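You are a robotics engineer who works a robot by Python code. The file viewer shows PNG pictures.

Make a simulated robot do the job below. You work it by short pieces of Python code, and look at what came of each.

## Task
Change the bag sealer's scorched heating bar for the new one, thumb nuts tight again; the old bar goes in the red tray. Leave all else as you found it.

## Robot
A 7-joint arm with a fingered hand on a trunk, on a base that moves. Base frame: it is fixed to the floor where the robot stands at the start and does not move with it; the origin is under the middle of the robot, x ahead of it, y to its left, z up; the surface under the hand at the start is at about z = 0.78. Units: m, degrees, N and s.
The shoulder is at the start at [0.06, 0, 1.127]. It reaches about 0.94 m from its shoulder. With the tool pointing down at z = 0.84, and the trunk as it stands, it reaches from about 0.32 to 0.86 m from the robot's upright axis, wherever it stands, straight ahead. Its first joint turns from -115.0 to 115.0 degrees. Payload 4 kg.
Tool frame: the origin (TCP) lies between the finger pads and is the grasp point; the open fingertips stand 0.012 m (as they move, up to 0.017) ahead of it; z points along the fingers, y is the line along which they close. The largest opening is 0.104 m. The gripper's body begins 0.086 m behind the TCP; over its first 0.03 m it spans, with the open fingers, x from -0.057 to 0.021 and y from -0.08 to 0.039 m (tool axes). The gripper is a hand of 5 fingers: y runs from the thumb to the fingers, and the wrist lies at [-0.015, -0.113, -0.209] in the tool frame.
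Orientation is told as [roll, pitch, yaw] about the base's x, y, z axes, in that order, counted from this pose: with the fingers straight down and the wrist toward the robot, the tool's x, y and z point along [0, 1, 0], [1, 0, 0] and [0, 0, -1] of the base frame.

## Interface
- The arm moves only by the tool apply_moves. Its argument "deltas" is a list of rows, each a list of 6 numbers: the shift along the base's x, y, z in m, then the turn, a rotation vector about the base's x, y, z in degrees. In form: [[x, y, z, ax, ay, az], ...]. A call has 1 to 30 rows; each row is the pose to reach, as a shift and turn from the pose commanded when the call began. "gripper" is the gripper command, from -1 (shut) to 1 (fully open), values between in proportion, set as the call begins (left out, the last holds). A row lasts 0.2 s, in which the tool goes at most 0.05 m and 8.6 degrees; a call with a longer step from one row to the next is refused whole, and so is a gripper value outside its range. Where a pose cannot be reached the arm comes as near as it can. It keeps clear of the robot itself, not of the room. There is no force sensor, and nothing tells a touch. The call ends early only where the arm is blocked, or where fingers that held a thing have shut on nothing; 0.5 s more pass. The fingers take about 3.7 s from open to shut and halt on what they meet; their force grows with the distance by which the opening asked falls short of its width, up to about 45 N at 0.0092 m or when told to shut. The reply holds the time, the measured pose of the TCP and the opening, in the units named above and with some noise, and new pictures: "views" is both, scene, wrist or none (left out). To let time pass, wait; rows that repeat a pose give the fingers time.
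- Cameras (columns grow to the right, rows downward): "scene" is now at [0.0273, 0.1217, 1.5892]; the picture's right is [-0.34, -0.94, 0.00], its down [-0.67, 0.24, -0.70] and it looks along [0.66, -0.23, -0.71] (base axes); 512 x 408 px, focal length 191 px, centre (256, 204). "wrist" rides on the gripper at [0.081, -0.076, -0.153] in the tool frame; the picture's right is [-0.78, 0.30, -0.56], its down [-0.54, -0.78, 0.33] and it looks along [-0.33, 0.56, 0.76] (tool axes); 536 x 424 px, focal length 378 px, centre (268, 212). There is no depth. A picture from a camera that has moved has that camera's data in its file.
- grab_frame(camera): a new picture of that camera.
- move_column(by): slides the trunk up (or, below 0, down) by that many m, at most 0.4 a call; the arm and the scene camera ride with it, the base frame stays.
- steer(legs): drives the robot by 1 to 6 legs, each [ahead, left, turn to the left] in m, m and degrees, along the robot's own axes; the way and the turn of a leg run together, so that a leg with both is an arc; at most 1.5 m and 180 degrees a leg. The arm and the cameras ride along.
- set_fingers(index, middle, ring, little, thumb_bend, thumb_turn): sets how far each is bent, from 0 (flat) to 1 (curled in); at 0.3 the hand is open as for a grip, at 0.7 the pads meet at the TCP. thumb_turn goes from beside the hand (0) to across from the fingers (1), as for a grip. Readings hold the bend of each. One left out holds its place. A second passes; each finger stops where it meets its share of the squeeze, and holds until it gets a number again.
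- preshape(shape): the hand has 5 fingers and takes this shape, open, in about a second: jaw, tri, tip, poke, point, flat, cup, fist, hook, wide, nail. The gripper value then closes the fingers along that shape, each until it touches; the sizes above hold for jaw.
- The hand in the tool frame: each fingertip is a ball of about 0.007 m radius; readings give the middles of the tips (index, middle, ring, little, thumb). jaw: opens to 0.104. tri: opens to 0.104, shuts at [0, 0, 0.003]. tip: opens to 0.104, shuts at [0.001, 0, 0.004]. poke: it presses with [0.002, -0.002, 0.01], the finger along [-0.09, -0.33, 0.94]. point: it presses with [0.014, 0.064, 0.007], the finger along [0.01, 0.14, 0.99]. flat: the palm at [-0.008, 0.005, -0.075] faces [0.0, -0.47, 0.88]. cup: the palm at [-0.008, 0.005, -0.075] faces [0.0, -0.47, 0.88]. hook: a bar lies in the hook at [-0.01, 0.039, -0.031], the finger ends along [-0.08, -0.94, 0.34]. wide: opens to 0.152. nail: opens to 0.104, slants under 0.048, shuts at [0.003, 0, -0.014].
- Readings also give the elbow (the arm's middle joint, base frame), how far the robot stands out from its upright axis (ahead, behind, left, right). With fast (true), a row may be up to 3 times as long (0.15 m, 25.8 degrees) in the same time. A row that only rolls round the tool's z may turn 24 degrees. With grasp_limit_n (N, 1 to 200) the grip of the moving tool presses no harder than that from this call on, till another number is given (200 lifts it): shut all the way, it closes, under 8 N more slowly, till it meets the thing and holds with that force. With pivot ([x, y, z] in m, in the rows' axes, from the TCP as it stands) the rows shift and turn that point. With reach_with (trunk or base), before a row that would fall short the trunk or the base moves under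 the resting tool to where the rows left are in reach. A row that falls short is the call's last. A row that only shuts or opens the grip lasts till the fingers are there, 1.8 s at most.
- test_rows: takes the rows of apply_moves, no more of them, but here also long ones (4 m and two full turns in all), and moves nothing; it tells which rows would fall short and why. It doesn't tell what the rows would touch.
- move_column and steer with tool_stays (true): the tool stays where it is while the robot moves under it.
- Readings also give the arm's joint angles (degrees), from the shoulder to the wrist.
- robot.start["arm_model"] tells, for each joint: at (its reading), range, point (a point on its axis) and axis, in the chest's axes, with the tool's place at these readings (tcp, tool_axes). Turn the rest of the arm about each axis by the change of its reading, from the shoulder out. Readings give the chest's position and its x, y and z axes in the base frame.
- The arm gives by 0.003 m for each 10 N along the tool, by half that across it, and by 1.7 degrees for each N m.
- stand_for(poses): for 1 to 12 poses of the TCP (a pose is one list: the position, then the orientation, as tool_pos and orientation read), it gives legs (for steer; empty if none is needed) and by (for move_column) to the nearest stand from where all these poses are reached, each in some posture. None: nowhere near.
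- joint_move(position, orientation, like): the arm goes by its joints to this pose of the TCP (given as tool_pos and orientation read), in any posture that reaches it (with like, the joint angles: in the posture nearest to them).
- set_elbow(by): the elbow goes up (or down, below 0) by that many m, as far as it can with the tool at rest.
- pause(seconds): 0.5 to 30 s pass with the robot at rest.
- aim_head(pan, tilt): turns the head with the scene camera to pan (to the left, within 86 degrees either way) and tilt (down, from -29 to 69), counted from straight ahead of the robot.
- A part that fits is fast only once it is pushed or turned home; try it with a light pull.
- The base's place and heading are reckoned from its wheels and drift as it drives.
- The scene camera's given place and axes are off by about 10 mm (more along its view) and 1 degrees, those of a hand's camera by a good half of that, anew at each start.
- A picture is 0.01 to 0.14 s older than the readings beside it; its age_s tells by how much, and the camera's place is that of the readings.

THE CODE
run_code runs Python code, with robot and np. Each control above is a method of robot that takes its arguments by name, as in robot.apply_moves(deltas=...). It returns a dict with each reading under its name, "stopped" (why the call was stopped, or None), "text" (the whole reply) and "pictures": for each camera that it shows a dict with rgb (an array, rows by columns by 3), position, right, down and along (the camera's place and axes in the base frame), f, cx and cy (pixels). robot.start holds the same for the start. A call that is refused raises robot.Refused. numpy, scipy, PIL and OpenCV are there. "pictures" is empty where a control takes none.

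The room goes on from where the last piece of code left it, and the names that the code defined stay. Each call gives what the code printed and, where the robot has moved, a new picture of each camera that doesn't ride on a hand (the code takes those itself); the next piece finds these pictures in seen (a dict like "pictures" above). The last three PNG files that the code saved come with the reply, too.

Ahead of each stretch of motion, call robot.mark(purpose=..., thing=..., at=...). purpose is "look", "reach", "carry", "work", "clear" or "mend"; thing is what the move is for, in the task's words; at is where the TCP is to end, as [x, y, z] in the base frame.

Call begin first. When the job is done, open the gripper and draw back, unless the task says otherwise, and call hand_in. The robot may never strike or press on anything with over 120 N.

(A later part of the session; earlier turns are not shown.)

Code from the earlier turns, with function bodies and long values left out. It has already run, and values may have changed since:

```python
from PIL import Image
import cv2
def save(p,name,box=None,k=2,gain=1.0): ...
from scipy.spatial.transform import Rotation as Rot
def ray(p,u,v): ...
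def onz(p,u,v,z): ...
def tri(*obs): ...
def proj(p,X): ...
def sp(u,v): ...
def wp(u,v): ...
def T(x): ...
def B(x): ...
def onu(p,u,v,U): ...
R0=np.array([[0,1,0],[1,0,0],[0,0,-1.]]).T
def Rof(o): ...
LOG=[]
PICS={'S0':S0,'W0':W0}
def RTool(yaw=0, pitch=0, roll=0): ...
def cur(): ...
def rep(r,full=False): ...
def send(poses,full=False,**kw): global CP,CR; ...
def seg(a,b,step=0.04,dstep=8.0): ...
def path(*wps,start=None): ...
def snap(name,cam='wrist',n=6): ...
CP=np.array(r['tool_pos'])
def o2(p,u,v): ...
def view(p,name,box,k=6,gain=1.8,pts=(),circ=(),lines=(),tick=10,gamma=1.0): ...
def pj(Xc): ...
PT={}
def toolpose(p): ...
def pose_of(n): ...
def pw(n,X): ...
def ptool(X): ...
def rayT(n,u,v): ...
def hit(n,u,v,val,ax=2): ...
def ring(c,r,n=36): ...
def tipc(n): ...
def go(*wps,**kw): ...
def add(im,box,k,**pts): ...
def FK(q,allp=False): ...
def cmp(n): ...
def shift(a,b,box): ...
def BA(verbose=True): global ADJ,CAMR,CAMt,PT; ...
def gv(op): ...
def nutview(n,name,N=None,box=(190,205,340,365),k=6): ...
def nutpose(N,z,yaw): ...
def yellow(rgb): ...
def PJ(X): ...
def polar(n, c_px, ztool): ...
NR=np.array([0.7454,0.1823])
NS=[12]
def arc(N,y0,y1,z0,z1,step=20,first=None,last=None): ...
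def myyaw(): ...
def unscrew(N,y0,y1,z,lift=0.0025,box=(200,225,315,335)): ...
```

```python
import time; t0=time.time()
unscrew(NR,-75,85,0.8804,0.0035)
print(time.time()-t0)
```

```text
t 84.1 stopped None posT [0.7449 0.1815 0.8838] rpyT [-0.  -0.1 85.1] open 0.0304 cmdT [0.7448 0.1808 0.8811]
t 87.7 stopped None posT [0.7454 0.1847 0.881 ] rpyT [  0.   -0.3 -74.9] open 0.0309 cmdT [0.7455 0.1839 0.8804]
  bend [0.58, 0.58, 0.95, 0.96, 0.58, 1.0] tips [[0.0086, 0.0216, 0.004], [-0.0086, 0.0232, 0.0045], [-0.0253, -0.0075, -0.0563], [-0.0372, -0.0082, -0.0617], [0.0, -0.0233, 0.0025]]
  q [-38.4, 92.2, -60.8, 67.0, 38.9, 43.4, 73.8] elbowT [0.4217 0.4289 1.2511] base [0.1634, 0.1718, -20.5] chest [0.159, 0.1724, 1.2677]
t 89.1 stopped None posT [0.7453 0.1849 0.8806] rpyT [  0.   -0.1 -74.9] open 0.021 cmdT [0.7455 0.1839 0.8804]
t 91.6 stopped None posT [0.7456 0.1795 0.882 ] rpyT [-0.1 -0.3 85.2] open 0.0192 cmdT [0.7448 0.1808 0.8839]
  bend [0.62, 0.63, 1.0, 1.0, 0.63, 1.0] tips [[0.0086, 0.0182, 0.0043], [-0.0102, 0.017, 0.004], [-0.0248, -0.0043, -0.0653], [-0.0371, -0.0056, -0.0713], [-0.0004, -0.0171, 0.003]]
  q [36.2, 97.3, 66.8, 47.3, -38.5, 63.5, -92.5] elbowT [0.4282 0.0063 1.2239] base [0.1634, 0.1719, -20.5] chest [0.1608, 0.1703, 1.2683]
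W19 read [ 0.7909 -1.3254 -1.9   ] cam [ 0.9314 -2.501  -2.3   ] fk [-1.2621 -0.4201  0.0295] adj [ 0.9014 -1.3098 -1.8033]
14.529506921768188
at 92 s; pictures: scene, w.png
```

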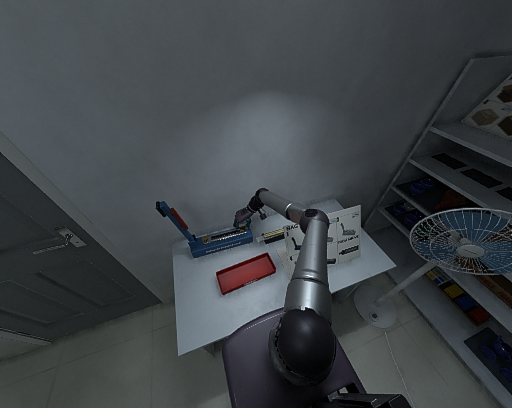

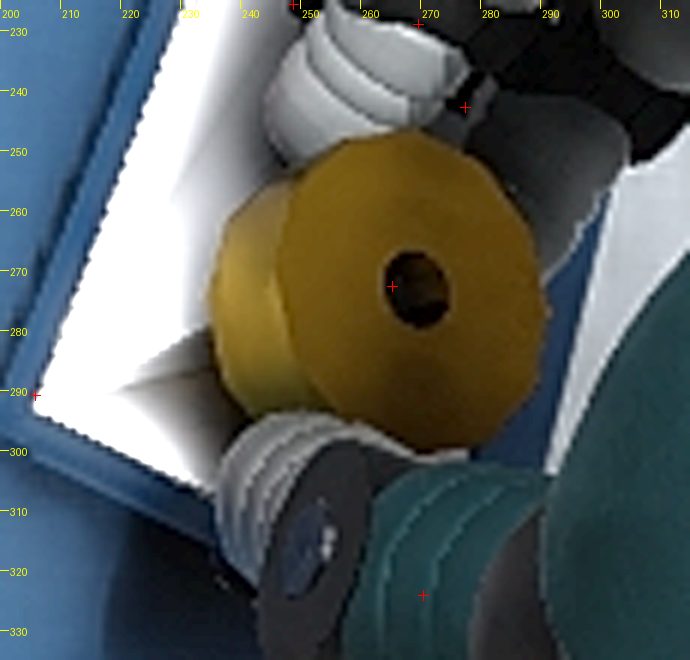

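```python
def rollpath(N,yaw,z0,z1,loops,sense,press=0.002,xf=(0.018,-0.018),xt=(-0.013,0.013)):
    # sense +1: nut turns counter-clockwise (off), -1: clockwise (on)
    yf,yt=0.0257,-0.026;df,dt=0.0199-press,0.0212-press
    fs=[(x,yf-np.sqrt(df**2-(abs(x)-0.009)**2)) for x in (xf[0],0.009,0,-0.009,xf[1])]
    ts=[(x,yt+np.sqrt(dt**2-x*x)) for x in np.linspace(xt[0],xt[1],4)]
    loop=fs+ts if sense>0 else fs[::-1]+ts[::-1]
    cs=loop*loops+[(loop[-1][0]*0.7,0),(0,0)];R=RTool(yaw)
    return [(np.array([N[0],N[1],z0+(z1-z0)*k/len(cs)])-R@np.array([c[0],c[1],0]),R) for k,c in enumerate(cs,1)]
def shot(name=None,box=(185,205,325,345),k=5):
    NS[0]+=1;n='W%d'%NS[0];snap(n);cmp(n);return nutview(n,name,box=box,k=k)
r=send([nutpose(NR,0.883,85)],gripper=gv(0.031))
r=send(arc(NR,85,0,0.883,0.882,21,last=[13,5]),gripper=gv(0.036),full=True)
a=shot()
r=send(rollpath(NR,0,0.882,0.8835,3,+1),full=True)
b=shot();Image.fromarray(np.hstack([a,b])).save('w.png')
```

```text
t 93.8 stopped None posT [0.745  0.1814 0.8842] rpyT [ 0.1 -0.3 85. ] open 0.0305 cmdT [0.7448 0.1808 0.883 ]
t 95.4 stopped None posT [0.7452 0.1838 0.8853] rpyT [0.  0.  0.1] open 0.0357 cmdT [0.7439 0.1828 0.882 ]
  bend [0.56, 0.56, 0.95, 0.96, 0.56, 1.0] tips [[0.0077, 0.0252, 0.0036], [-0.0096, 0.0252, 0.0036], [-0.0247, -0.0072, -0.0554], [-0.0374, -0.0087, -0.0625], [0.0, -0.0259, 0.0032]]
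  q [8.3, 67.0, 4.2, 85.8, -8.1, -9.7, -0.1] elbowT [0.4685 0.1682 1.4059] base [0.1633, 0.1718, -20.5] chest [0.16, 0.1707, 1.2676]
W20 read [1.2935 0.9528 3.3   ] cam [-0.2888  0.3677  0.6   ] fk [-0.4275 -0.0274  3.104 ] adj [0.6112 0.8231 1.9181]
t 101.6 stopped None posT [0.7453 0.1821 0.8858] rpyT [-0.1  0.   0.1] open 0.0369 cmdT [0.7454 0.1823 0.8835]
  bend [0.56, 0.56, 0.95, 0.96, 0.56, 1.0] tips [[0.0091, 0.0246, 0.004], [-0.0096, 0.0252, 0.0036], [-0.0247, -0.0072, -0.0554], [-0.0374, -0.0087, -0.0625], [0.0, -0.0259, 0.0032]]
  q [8.7, 66.9, 4.5, 85.6, -7.2, -9.3, -1.3] elbowT [0.4633 0.1665 1.4048] base [0.1634, 0.1718, -20.5] chest [0.16, 0.1706, 1.2675]
W21 read [-0.1291 -0.2217  2.3   ] cam [-1.3525 -1.2082  1.7   ] fk [-0.8577 -1.8263  2.9946] adj [-0.6731 -0.6651  2.0073]
at 102 s; pictures: scene, w.png
```

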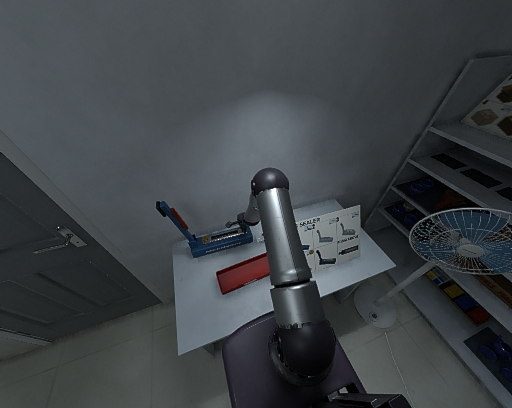

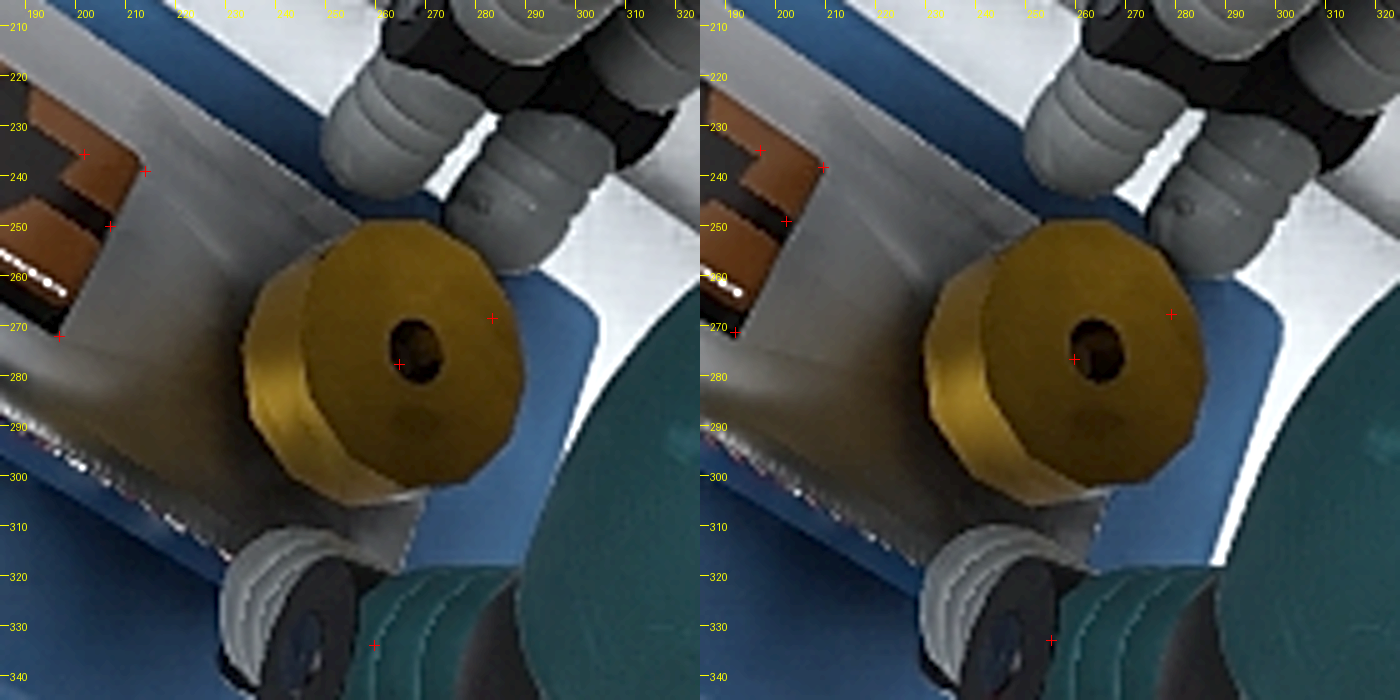

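```python
r=send(rollpath(NR,0,0.8815,0.882,1,+1,press=0.004,xt=(-0.012,0.012)),full=True)
c=shot();Image.fromarray(np.hstack([b,c])).save('w.png')
```

```text
t 104.3 stopped None posT [0.7462 0.1828 0.8839] rpyT [-0.1  0.   0.1] open 0.0361 cmdT [0.7454 0.1823 0.882 ]
  bend [0.57, 0.56, 0.95, 0.96, 0.56, 1.0] tips [[0.0084, 0.0245, 0.0038], [-0.0079, 0.0257, 0.0039], [-0.0247, -0.0072, -0.0554], [-0.0374, -0.0087, -0.0625], [0.0, -0.0259, 0.0032]]
  q [8.4, 67.1, 4.5, 85.5, -6.7, -9.3, -1.6] elbowT [0.4662 0.1623 1.4014] base [0.1634, 0.1718, -20.5] chest [0.1599, 0.1704, 1.2675]
W22 read [0.7677 0.5304 1.9   ] cam [-0.1741  0.817   2.    ] fk [-1.0557  1.1372  2.9076] adj [0.3383 0.7121 1.9503]
at 104 s; pictures: scene, w.png
```

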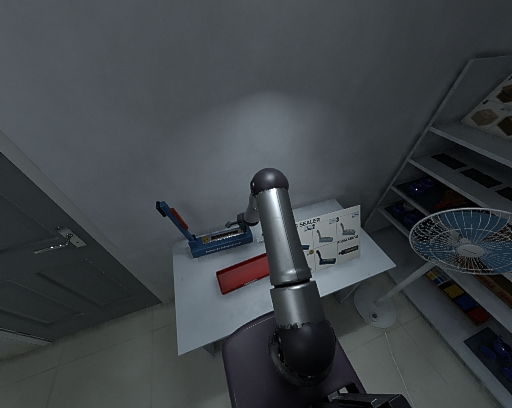

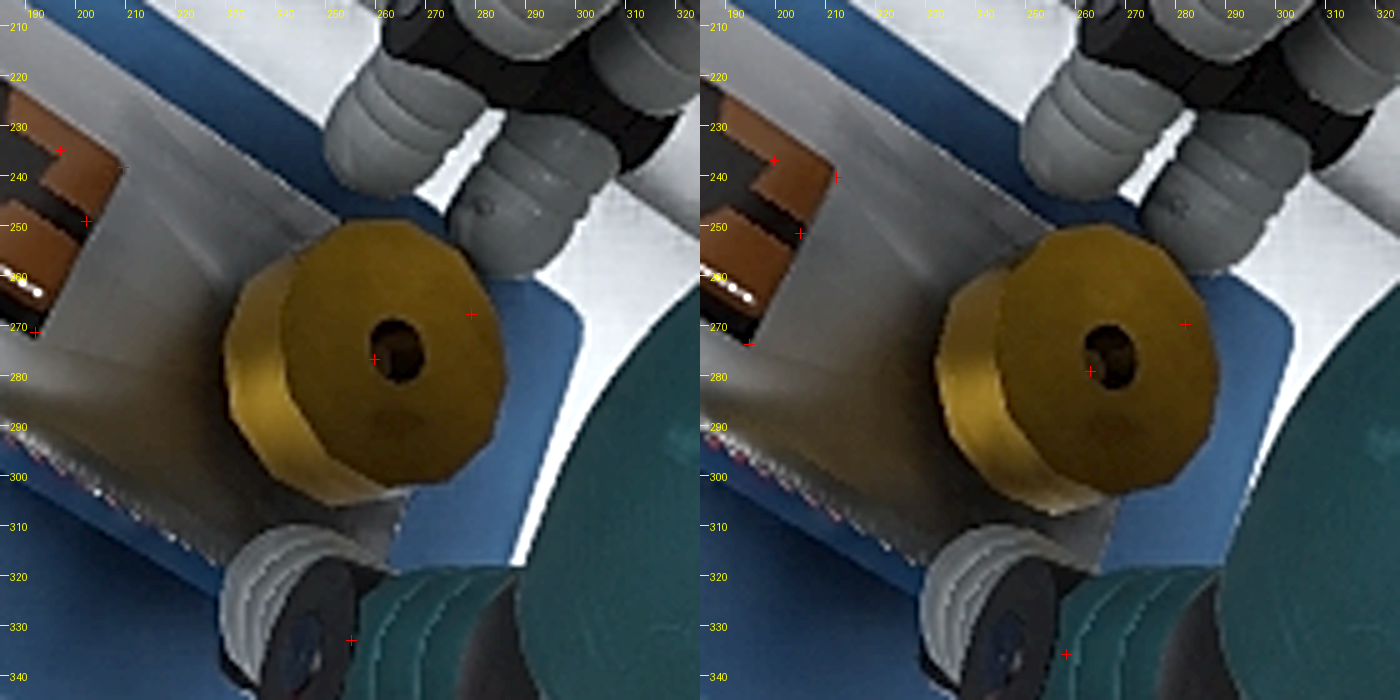

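```python
def shiftc(a,b,box,m=10,f=None):
    f=f or (lambda x:x.astype(np.float32))
    A=f(PICS[a]['rgb']);Bb=f(PICS[b]['rgb']);k=8
    t=cv2.resize(A[box[1]:box[3],box[0]:box[2]],None,fx=k,fy=k,interpolation=cv2.INTER_CUBIC)
    s=cv2.resize(Bb[box[1]-m:box[3]+m,box[0]-m:box[2]+m],None,fx=k,fy=k,interpolation=cv2.INTER_CUBIC)
    _,v,_,l=cv2.minMaxLoc(cv2.matchTemplate(s,t,cv2.TM_CCOEFF_NORMED));return np.array(l)/k-m
yf_=lambda x:np.clip(yellow(x),0,0.6).astype(np.float32)
def rise(a,b,bg=(180,228,216,278)):
    d=shiftc(a,b,(228,244,296,310),f=yf_)-shiftc(a,b,bg);return d,round(float(d@[1.12,-0.42]/(1.12**2+0.42**2)),2)
print(rise('W20','W21'),rise('W20','W22'))
def rollpath(N,yaw,z0,z1,loops,sense,pf=0.004,pt=0.005,xf=(0.019,-0.019),xt=(-0.012,0.012)):
    # sense +1: nut turns counter-clockwise (off), -1: clockwise (on)
    yf,yt=0.0257,-0.026;df,dt=0.0199-pf,0.0212-pt
    fs=[(x,yf-np.sqrt(df**2-(abs(x)-0.009)**2)) for x in (xf[0],0.009,0,-0.009,xf[1])]
    ts=[(x,yt+np.sqrt(dt**2-x*x)) for x in np.linspace(xt[0],xt[1],4)]
    loop=fs+ts if sense>0 else fs[::-1]+ts[::-1]
    cs=loop*loops+[(loop[-1][0]*0.7,0),(0,0)];R=RTool(yaw)
    return [(np.array([N[0],N[1],z0+(z1-z0)*k/len(cs)])-R@np.array([c[0],c[1],0]),R) for k,c in enumerate(cs,1)]
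r=send(rollpath(NR,0,0.8815,0.883,3,+1),full=True)
d=shot();Image.fromarray(np.hstack([c,d])).save('w.png');print(rise('W20','W23'))
```

```text
(array([ 1.125, -0.25 ]), 0.95) (array([1.875, 0.   ]), 1.47)
t 110.6 stopped None posT [0.7462 0.1826 0.8839] rpyT [-0.1  0.   0.1] open 0.0352 cmdT [0.7454 0.1823 0.883 ]
  bend [0.56, 0.56, 0.95, 0.96, 0.57, 1.0] tips [[0.0096, 0.0248, 0.0041], [-0.0079, 0.0257, 0.0039], [-0.0247, -0.0072, -0.0554], [-0.0374, -0.0087, -0.0625], [0.0, -0.0251, 0.0031]]
  q [8.8, 67.2, 4.9, 85.4, -5.8, -9.3, -3.0] elbowT [0.4692 0.1614 1.4039] base [0.1634, 0.1718, -20.5] chest [0.16, 0.1705, 1.2675]
W23 read [0.8361 0.3425 0.9   ] cam [ 0.7321 -1.088   0.1   ] fk [-0.6696  0.0703  1.6216] adj [ 0.7601 -0.3996  0.5023]
(array([-0.625, -1.25 ]), -0.12)
at 111 s; pictures: scene, w.png
```

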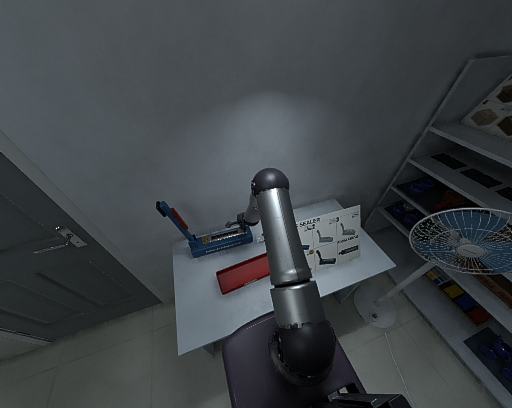

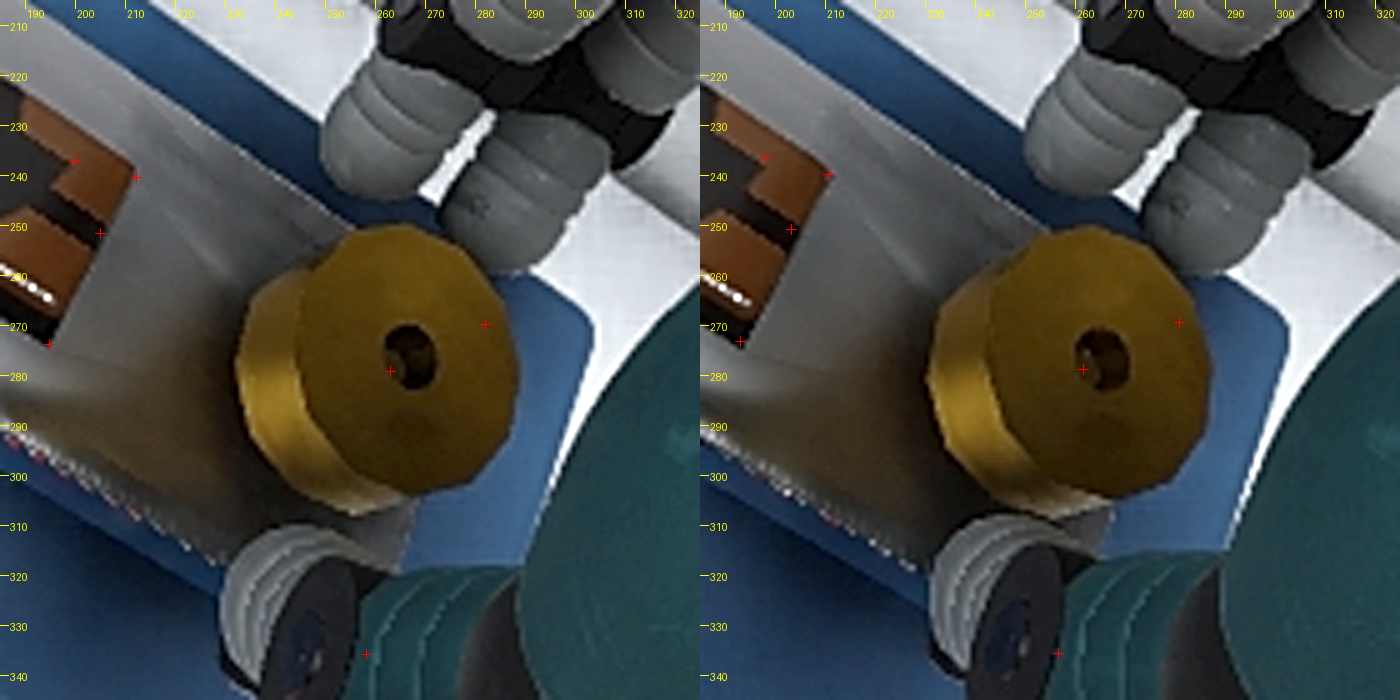

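```python
r=send([nutpose(NR,0.8815,0)],gripper=gv(0.012),full=True)
a=shot()
r=send(arc(NR,0,30,0.8815,0.8855,10),full=True)
b=shot();Image.fromarray(np.hstack([a,b])).save('w.png')
```

```text
t 111.4 stopped None posT [0.7434 0.1823 0.8822] rpyT [-0.1  0.1  0.1] open 0.023 cmdT [0.7439 0.1828 0.8815]
  bend [0.61, 0.62, 0.97, 0.97, 0.62, 1.0] tips [[0.0089, 0.0184, 0.0044], [-0.0094, 0.0182, 0.0039], [-0.0248, -0.0069, -0.0578], [-0.0352, -0.0079, -0.063], [-0.0003, -0.0158, 0.0016]]
  q [8.8, 67.1, 4.8, 85.9, -5.7, -9.7, -3.0] elbowT [0.4699 0.162  1.4019] base [0.1634, 0.1718, -20.5] chest [0.16, 0.1703, 1.2675]
W24 read [-0.5344 -0.4574  0.7   ] cam [-1.3567  0.0855  1.3   ] fk [-1.6424 -0.8715  2.4913] adj [-0.968  -0.2188  1.0063]
t 112.7 stopped None posT [0.7442 0.1806 0.8872] rpyT [ 0.   0.3 30. ] open 0.0218 cmdT [0.7439 0.182  0.8855]
  bend [0.62, 0.63, 1.0, 1.0, 0.62, 1.0] tips [[0.0081, 0.0174, 0.0038], [-0.0085, 0.0171, 0.003], [-0.025, -0.0054, -0.0655], [-0.0381, -0.006, -0.0704], [-0.0003, -0.0158, 0.0016]]
  q [36.0, 77.7, 39.2, 78.7, -37.4, 9.6, -27.2] elbowT [0.4231 0.013  1.3438] base [0.1634, 0.1719, -20.5] chest [0.1597, 0.1713, 1.268]
W25 read [ 0.3524 -1.3574  1.7   ] cam [-0.7579 -0.0292  1.6   ] fk [-1.0465  0.3943  1.7607] adj [-0.5632 -0.8024  1.4237]
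at 113 s; pictures: scene, w.png
```

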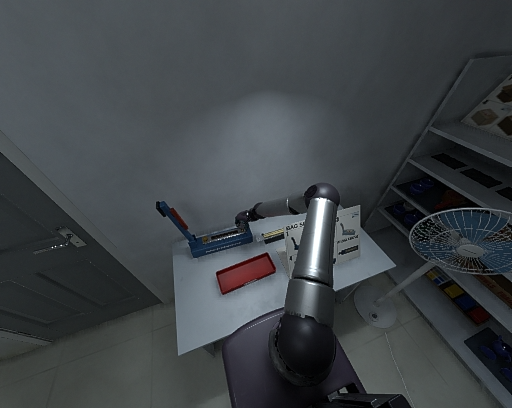

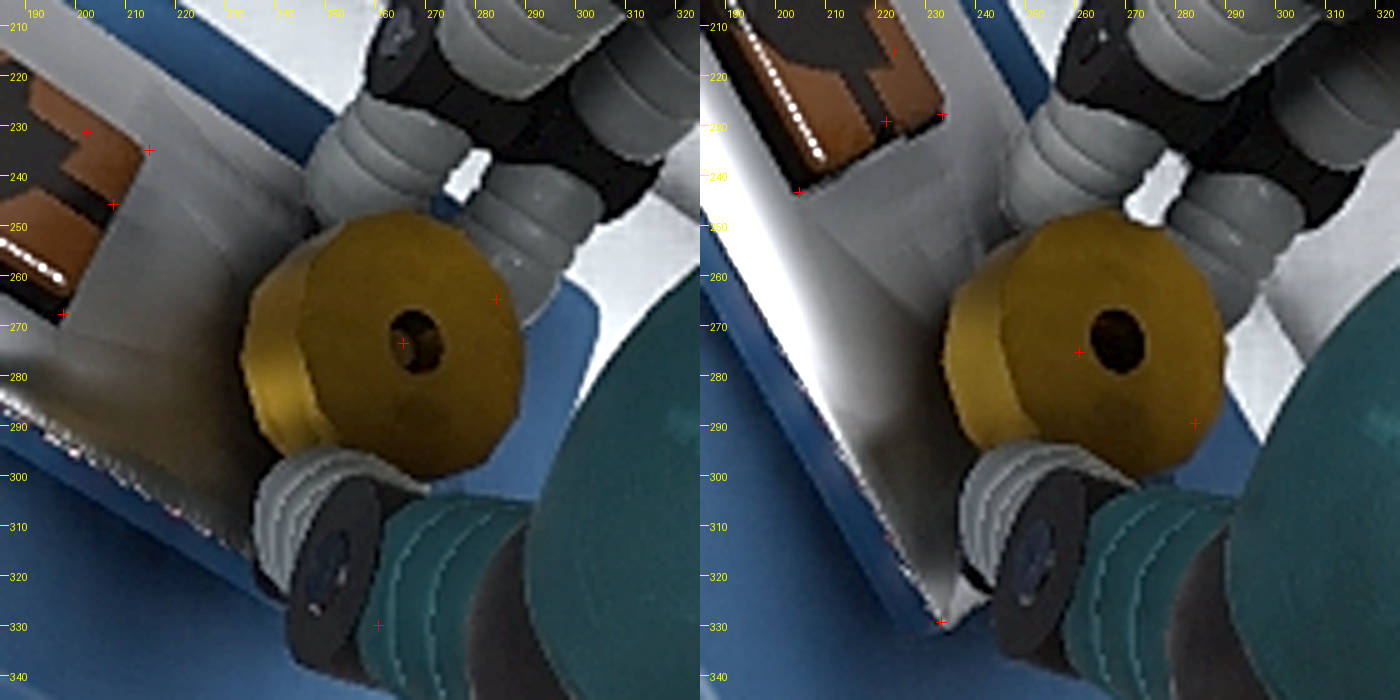

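```python
add('W0',(130,0),5,hoFL=(352,888));add('W3',(150,175),7,hoFL=(786,1000),hoBL=(744,581));add('W4',(150,205),7,hoFL=(993,629),hoBL=(695,271))
add('W10',(190,205),6,plFR=(117,527),nutR=(471,415))
s_=BA(False);print(PT['hoFL'],PT['hoBL'],PT['nutR'],PT['nutL'])
PR=np.array([0.61,0.45])
robot.mark(purpose='carry',thing='right thumb nut',at=list(B([0.61,0.45,0.793])))
r=go((*nutpose(NR,0.902,30),0.006),([0.735,0.19,0.925],RTool(26)),([0.66,0.30,0.915],RTool(12),0.046),([0.615,0.43,0.865],RTool(0),0.046),(*nutpose(PR,0.84,0),),(*nutpose(PR,0.803,0),0.02),full=True)
NS[0]+=1;n='W%d'%NS[0];save(snap(n),'w.png',None,2,1.5);cmp(n)
```

```text
cost 21.899577160479808 cam [-0.0008 -0.0048 -0.0035] [0.2493 0.1815 0.067 ] sd [0.0008 0.0007 0.001 ] base [ 0.0011 -0.0025] -0.08104006988357942
[0.6652 0.0744 0.7797] [0.7338 0.0735 0.7795] [0.7455 0.1823 0.8812] [0.753  0.3917 0.8812]
time: 115.7
tool_pos: [0.7272, 0.2169, 0.8277]
orientation: [0.2, 0.2, -19.6]
opening: 0.0132
shape: tri
bend: [0.66, 0.67, 0.96, 0.97, 0.66, 1.0]
fingertips: [[0.0081, 0.013, 0.0023], [-0.0094, 0.0117, 0.0033], [-0.0247, -0.0068, -0.0564], [-0.0355, -0.0081, -0.0622], [-0.0009, -0.0114, 0.0016]]
joint angles: [-41.4, 72.1, -10.2, 95.8, 38.2, -21.2, 0.5]
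elbow: [0.5248, 0.2676, 1.3791]
joints allow a turn about the tool's z of: [10.0, -220.0]
trunk travel left (down, up): [-0.848, 0.142]
robot x, y, heading: [0.1634, 0.1718, -20.5]
stands out: [0.572, 0.276, 0.291, 0.276]
chest position: [0.1601, 0.173, 1.2683]
chest axes: [[0.9372, -0.3487, -0.0017], [0.3487, 0.9372, -0.0017], [0.0022, 0.001, 1.0]]
head pan, tilt: [-19.6, 45.5]
stopped in row 13: the held thing left the tool; the commanded pose is now the measured one
t 115.7 stopped stopped in row 13: the held thing left the tool; the commanded pose is now the measured one posT [0.6092 0.4525 0.8277] rpyT [0.2 0.2 0.4] open 0.0132 cmdT [0.6092 0.4525 0.8277]
  bend [0.66, 0.67, 0.96, 0.97, 0.66, 1.0] tips [[0.0081, 0.013, 0.0023], [-0.0094, 0.0117, 0.0033], [-0.0247, -0.0068, -0.0564], [-0.0355, -0.0081, -0.0622], [-0.0009, -0.0114, 0.0016]]
  q [-41.4, 72.1, -10.2, 95.8, 38.2, -21.2, 0.5] elbowT [0.4016 0.431  1.3791] base [0.1634, 0.1718, -20.5] chest [0.1601, 0.173, 1.2683]
W26 read [0. 0. 0.] cam [-1.9932 -0.9572 -0.3462] fk [-0.925  -2.5606  0.8745] adj [-1.0682 -0.6093 -0.1404]
at 116 s; pictures: scene, w.png
```

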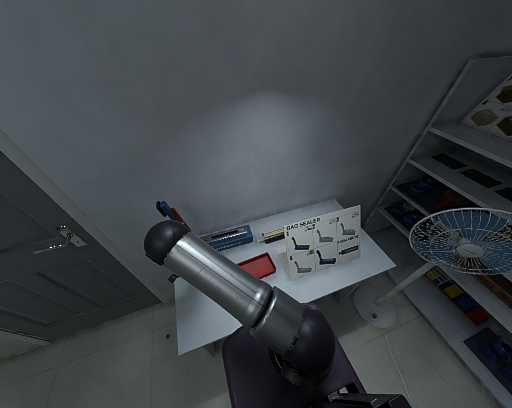

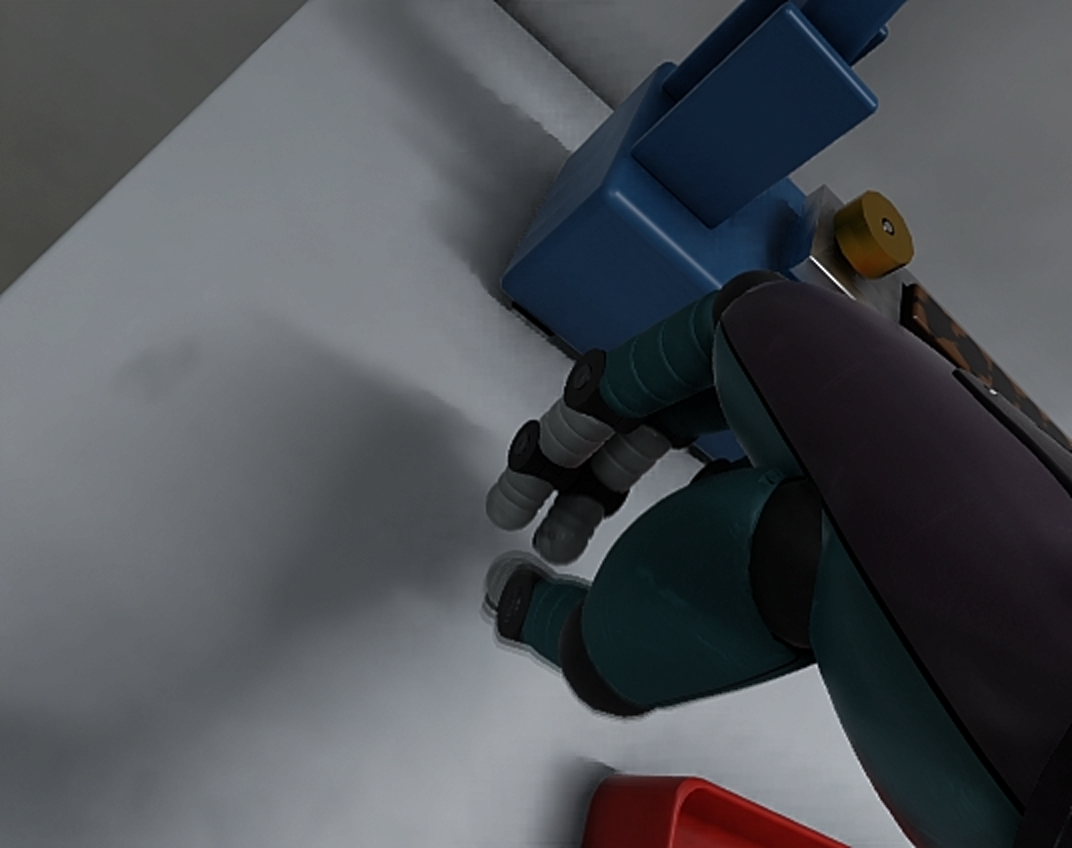

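```python
save(seen['scene'],'s0.png',(100,180,330,400),4,1.8)
p=snap('S26','scene',8);save(p,'s.png',None,2.6,1.8)
print(p['position'],p['along'])
save(snap('W27'),'w.png',None,2,1.5)
```

```text
[0.2277 0.279  1.7297] [ 0.5359 -0.4517 -0.7133]
at 118 s; pictures: s0.png, s.png, w.png
```

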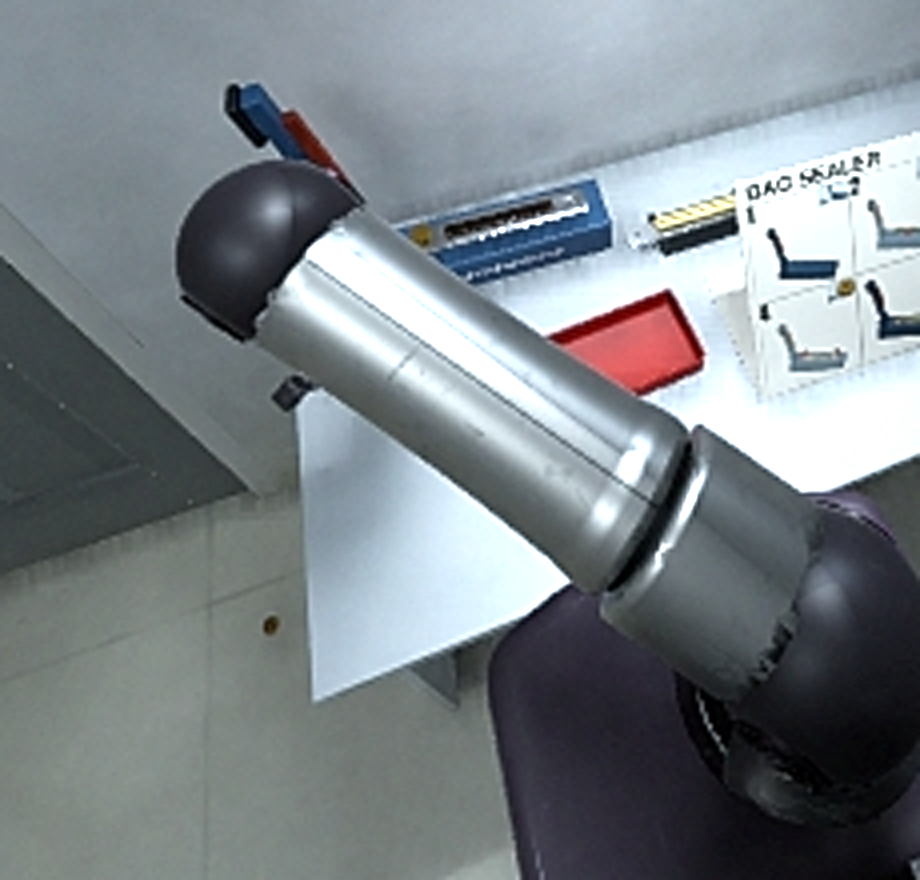

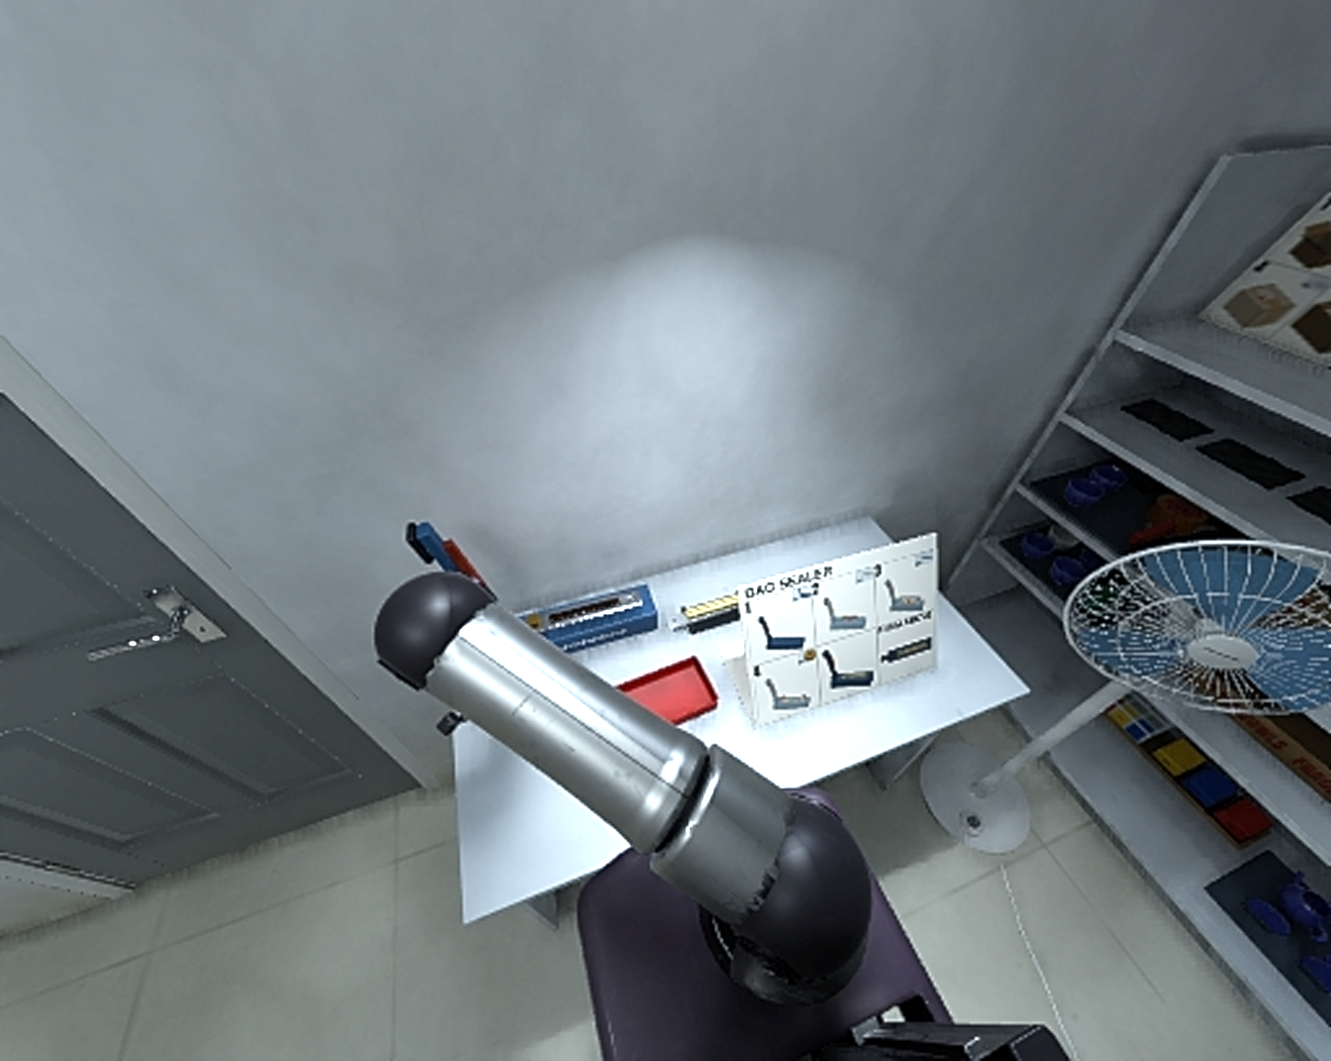

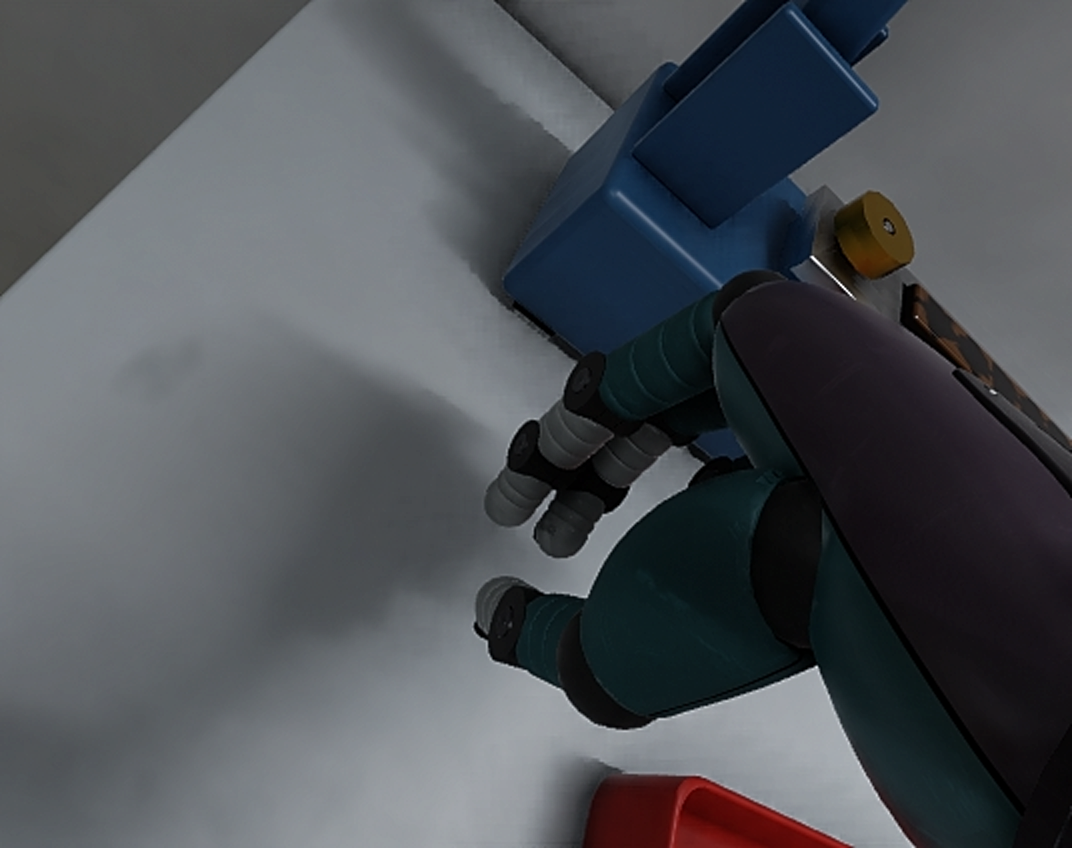

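```python
SF=dict(seen['scene']) if 'scene' in seen else None
for z in (0.78,0.6,0.4,0.2,0.0): print(z,T(onz(PICS['S26'],167.6,336.3,z)))
robot.mark(purpose='mend',thing='dropped right thumb nut (find it)',at=list(CP))
r=robot.aim_head(pan=80,tilt=55);rep(r)
p=snap('S27','scene',8);save(p,'s.png',None,2.6,1.8)
```

```text
0.78 [0.3975 0.6258 0.78  ]
0.6 [0.4503 0.68   0.6   ]
0.4 [0.5091 0.7401 0.4   ]
0.2 [0.5678 0.8003 0.2   ]
0.0 [0.6266 0.8605 0.    ]
t 120.1 stopped None posT [0.609  0.4528 0.8277] rpyT [0.2 0.2 0.5] open 0.0132 cmdT [0.6092 0.4525 0.8277]
at 120 s; pictures: scene, s.png
```

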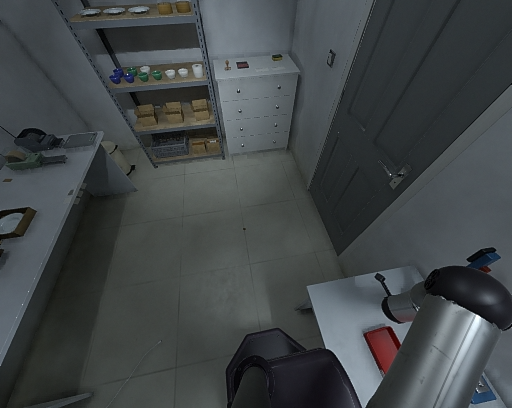

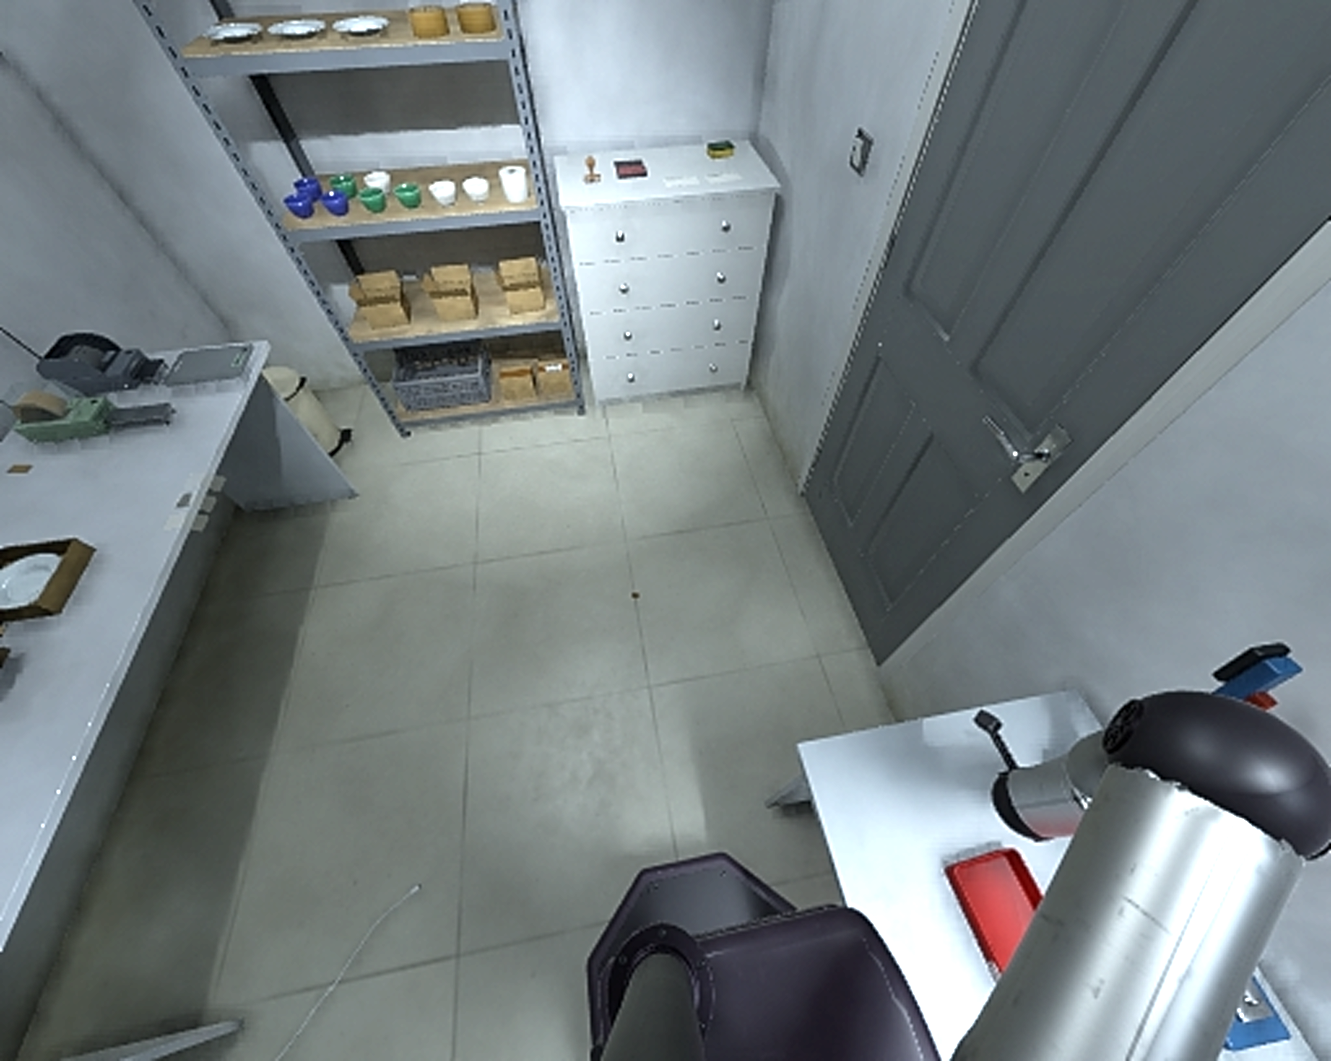

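```python
p=snap('S28','scene',10);view(p,'s.png',(214,200,274,260),14,1.8)
print(T(p['position']))
NF=T(onz(p,244.4,229.1,0.008));print('nut',NF)
for n,q,z in [('bench corner',(268/2.6,343/2.6),0.8),('bench foot',(357/2.6,496/2.6),0),('bench foot2',(240/2.6,1027/2.6),0),('bench edge',(2/2.6,930/2.6),0.8),('cord end',(417/2.6,888/2.6),0),('cord',(280/2.6,1058/2.6),0),('chest',(600/2.6,404/2.6),0),('shelf',(405/2.6,436/2.6),0),('table foot',(767/2.6,806/2.6),0),('table corner',(797/2.6,743/2.6),0.78),('door',(878/2.6,665/2.6),0),('base',(725/2.6,853/2.6),0.3),('base',(640/2.6,870/2.6),0.3),('base',(588/2.6,960/2.6),0.3)]:
    print(n,T(onz(p,*q,z)))
for yaw in (70,-20,25):
    print(robot.stand_for(poses=[list(B([NF[0],NF[1],0.013]))+[0,0,yaw]]))
```

```text
[0.0472 0.4507 1.7152]
nut [0.0934 1.3422 0.008 ]
bench corner [-0.9004  1.9847  0.8   ]
bench foot [-1.0431  2.0592  0.    ]
bench foot2 [-1.0485  0.3443  0.    ]
bench edge [-0.9045  0.5642  0.8   ]
cord end [-0.6441  0.5538  0.    ]
cord [-0.9372  0.2688  0.    ]
chest [0.0785 2.4617 0.    ]
shelf [-0.876   2.4069  0.    ]
table foot [0.3797 0.5685 0.    ]
table corner [0.3096 0.5993 0.78  ]
door [0.8957 0.9181 0.    ]
base [0.1936 0.4714 0.3   ]
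base [-0.0111  0.4754  0.3   ]
base [-0.1466  0.3369  0.3   ]
{'stopped': None, 'text': 'legs: [[0.0, 0.525, 0.0]]\nby: -0.8', 'legs': [[0.0, 0.525, 0.0]], 'by': -0.8, 'pictures': {}}
{'stopped': None, 'text': 'legs: [[-0.15, 0.675, 0.0]]\nby: -0.7', 'legs': [[-0.15, 0.675, 0.0]], 'by': -0.7, 'pictures': {}}
{'stopped': None, 'text': 'legs: [[-0.075, 0.6, 0.0]]\nby: -0.7', 'legs': [[-0.075, 0.6, 0.0]], 'by': -0.7, 'pictures': {}}
at 120 s; pictures: scene, s.png
```

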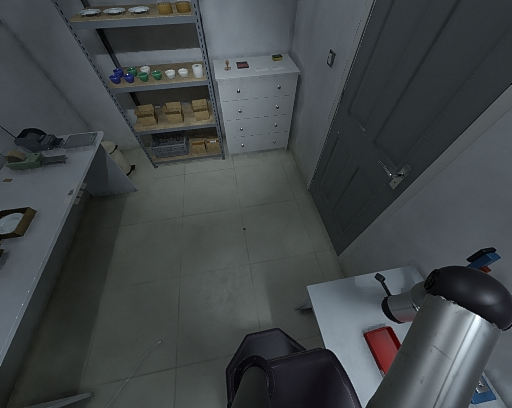

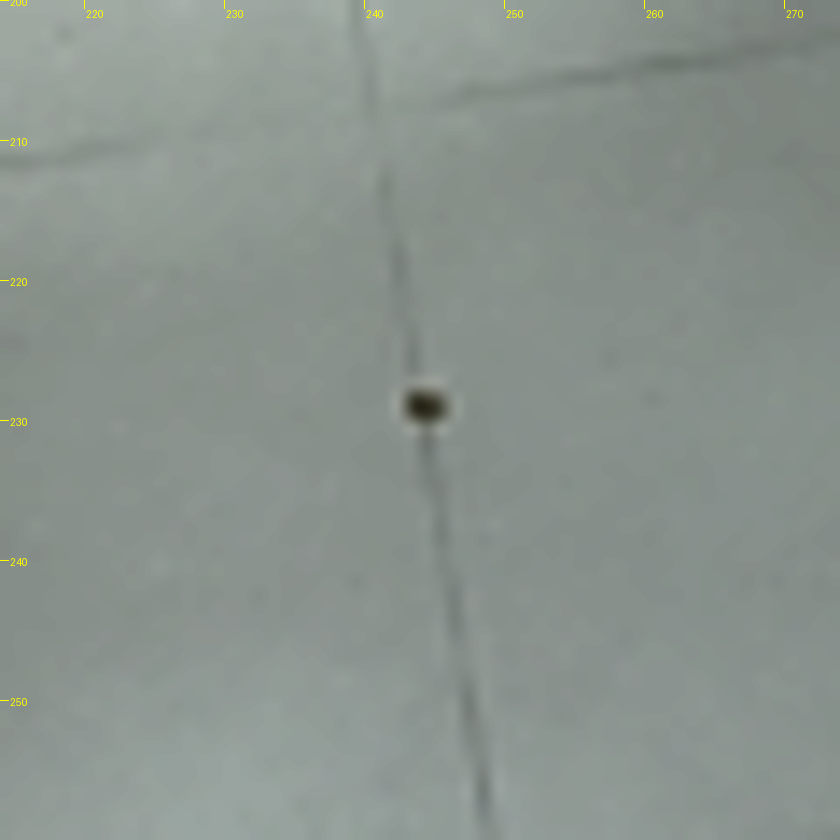

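```python
add('W26',(0,0),2,nutL=(888,227),brk=(712,227),brkT=(874,104),brkLT=(790,7),brkLB=(633,152),plFL=(809,255),wFL=(900,322))
add('W2',(60,10),7,brkT=(372,333),brkLT=(112,132),brkLB=(35,433))
s_=BA()
print(hit('W2',60+552/7,10+165/7,PT['brkT'][2]))
NL=PT['nutL'][:2].copy()
robot.mark(purpose='reach',thing='left thumb nut',at=list(B([NL[0],NL[1],0.879])))
r=robot.aim_head(pan=0,tilt=50)
r=go(([0.63,0.42,0.885],RTool(-3)),([0.68,0.395,0.915],RTool(-8)),(*nutpose(NL,0.903,-12),),full=True,gripper=gv(0.034))
a=shot('w.png',box=(60,100,360,380),k=3)
save(snap('S29','scene',8),'s.png',(180,180,320,300),7,1.5)
```

```text
cost 28.745636971931553 cam [-0.0008 -0.0049 -0.0041] [0.248  0.102  0.2447] sd [0.0007 0.0006 0.0009] base [ 0.0006 -0.0036] 0.0025793719404771025
nutR [0.7456 0.1823 0.881 ] [0.0003 0.0003 0.0008]
nutL [0.7536 0.3926 0.8809] [0.0007 0.0008 0.0008]
holeL [0.699  0.104  0.8027] [0.0005 0.0004 0.0011]
plFR [0.7241 0.1663 0.8655] [0.0003 0.0003 0.0008]
plBR [0.7654 0.1643 0.8651] [0.0003 0.0004 0.0009]
wFR [0.7363 0.2119 0.8655] [0.0003 0.0003 0.0008]
wBR [0.7573 0.2109 0.8659] [0.0003 0.0003 0.0009]
plFL [0.7337 0.4104 0.8653] [0.0007 0.0007 0.0008]
wFL [0.7417 0.3638 0.866 ] [0.0006 0.0007 0.0008]
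brk [0.7329 0.4394 0.8503] [0.001  0.0007 0.001 ]
rdgE [0.7471 0.2135 0.8709] [0.0003 0.0003 0.0008]
rdgS [0.7517 0.2196 0.8723] [0.0003 0.0003 0.0008]
hoFL [0.665  0.0744 0.7789] [0.0007 0.0007 0.0013]
hoBL [0.7338 0.0733 0.7787] [0.0007 0.0014 0.0022]
brkT [0.7341 0.4398 0.9098] [0.001  0.0007 0.0009]
brkLT [0.7342 0.475  0.9109] [0.0012 0.0007 0.0009]
brkLB [0.734  0.4754 0.8507] [0.0013 0.0007 0.0011]
[0.7777 0.4374 0.9098]
t 124.5 stopped None posT [0.7533 0.3909 0.9019] rpyT [  0.    0.  -12.1] open 0.0341 cmdT [0.7522 0.3934 0.903 ]
  bend [0.57, 0.57, 0.95, 0.96, 0.56, 1.0] tips [[0.0089, 0.0239, 0.0046], [-0.0096, 0.0242, 0.0036], [-0.0247, -0.0068, -0.0564], [-0.0368, -0.0083, -0.0622], [0.0002, -0.0248, 0.0037]]
  q [-43.8, 74.7, -36.2, 77.9, 50.0, 8.1, 4.3] elbowT [0.3956 0.4463 1.3618] base [0.1634, 0.1718, -20.5] chest [0.1603, 0.1729, 1.2682]
W27 read [ 1.1159 -2.4424 -1.1   ] cam [ 1.028  -2.1186  0.2   ] fk [-0.1161 -3.8584  0.7179] adj [ 0.9079 -2.406  -0.4334]
at 125 s; pictures: scene, w.png, s.png
```

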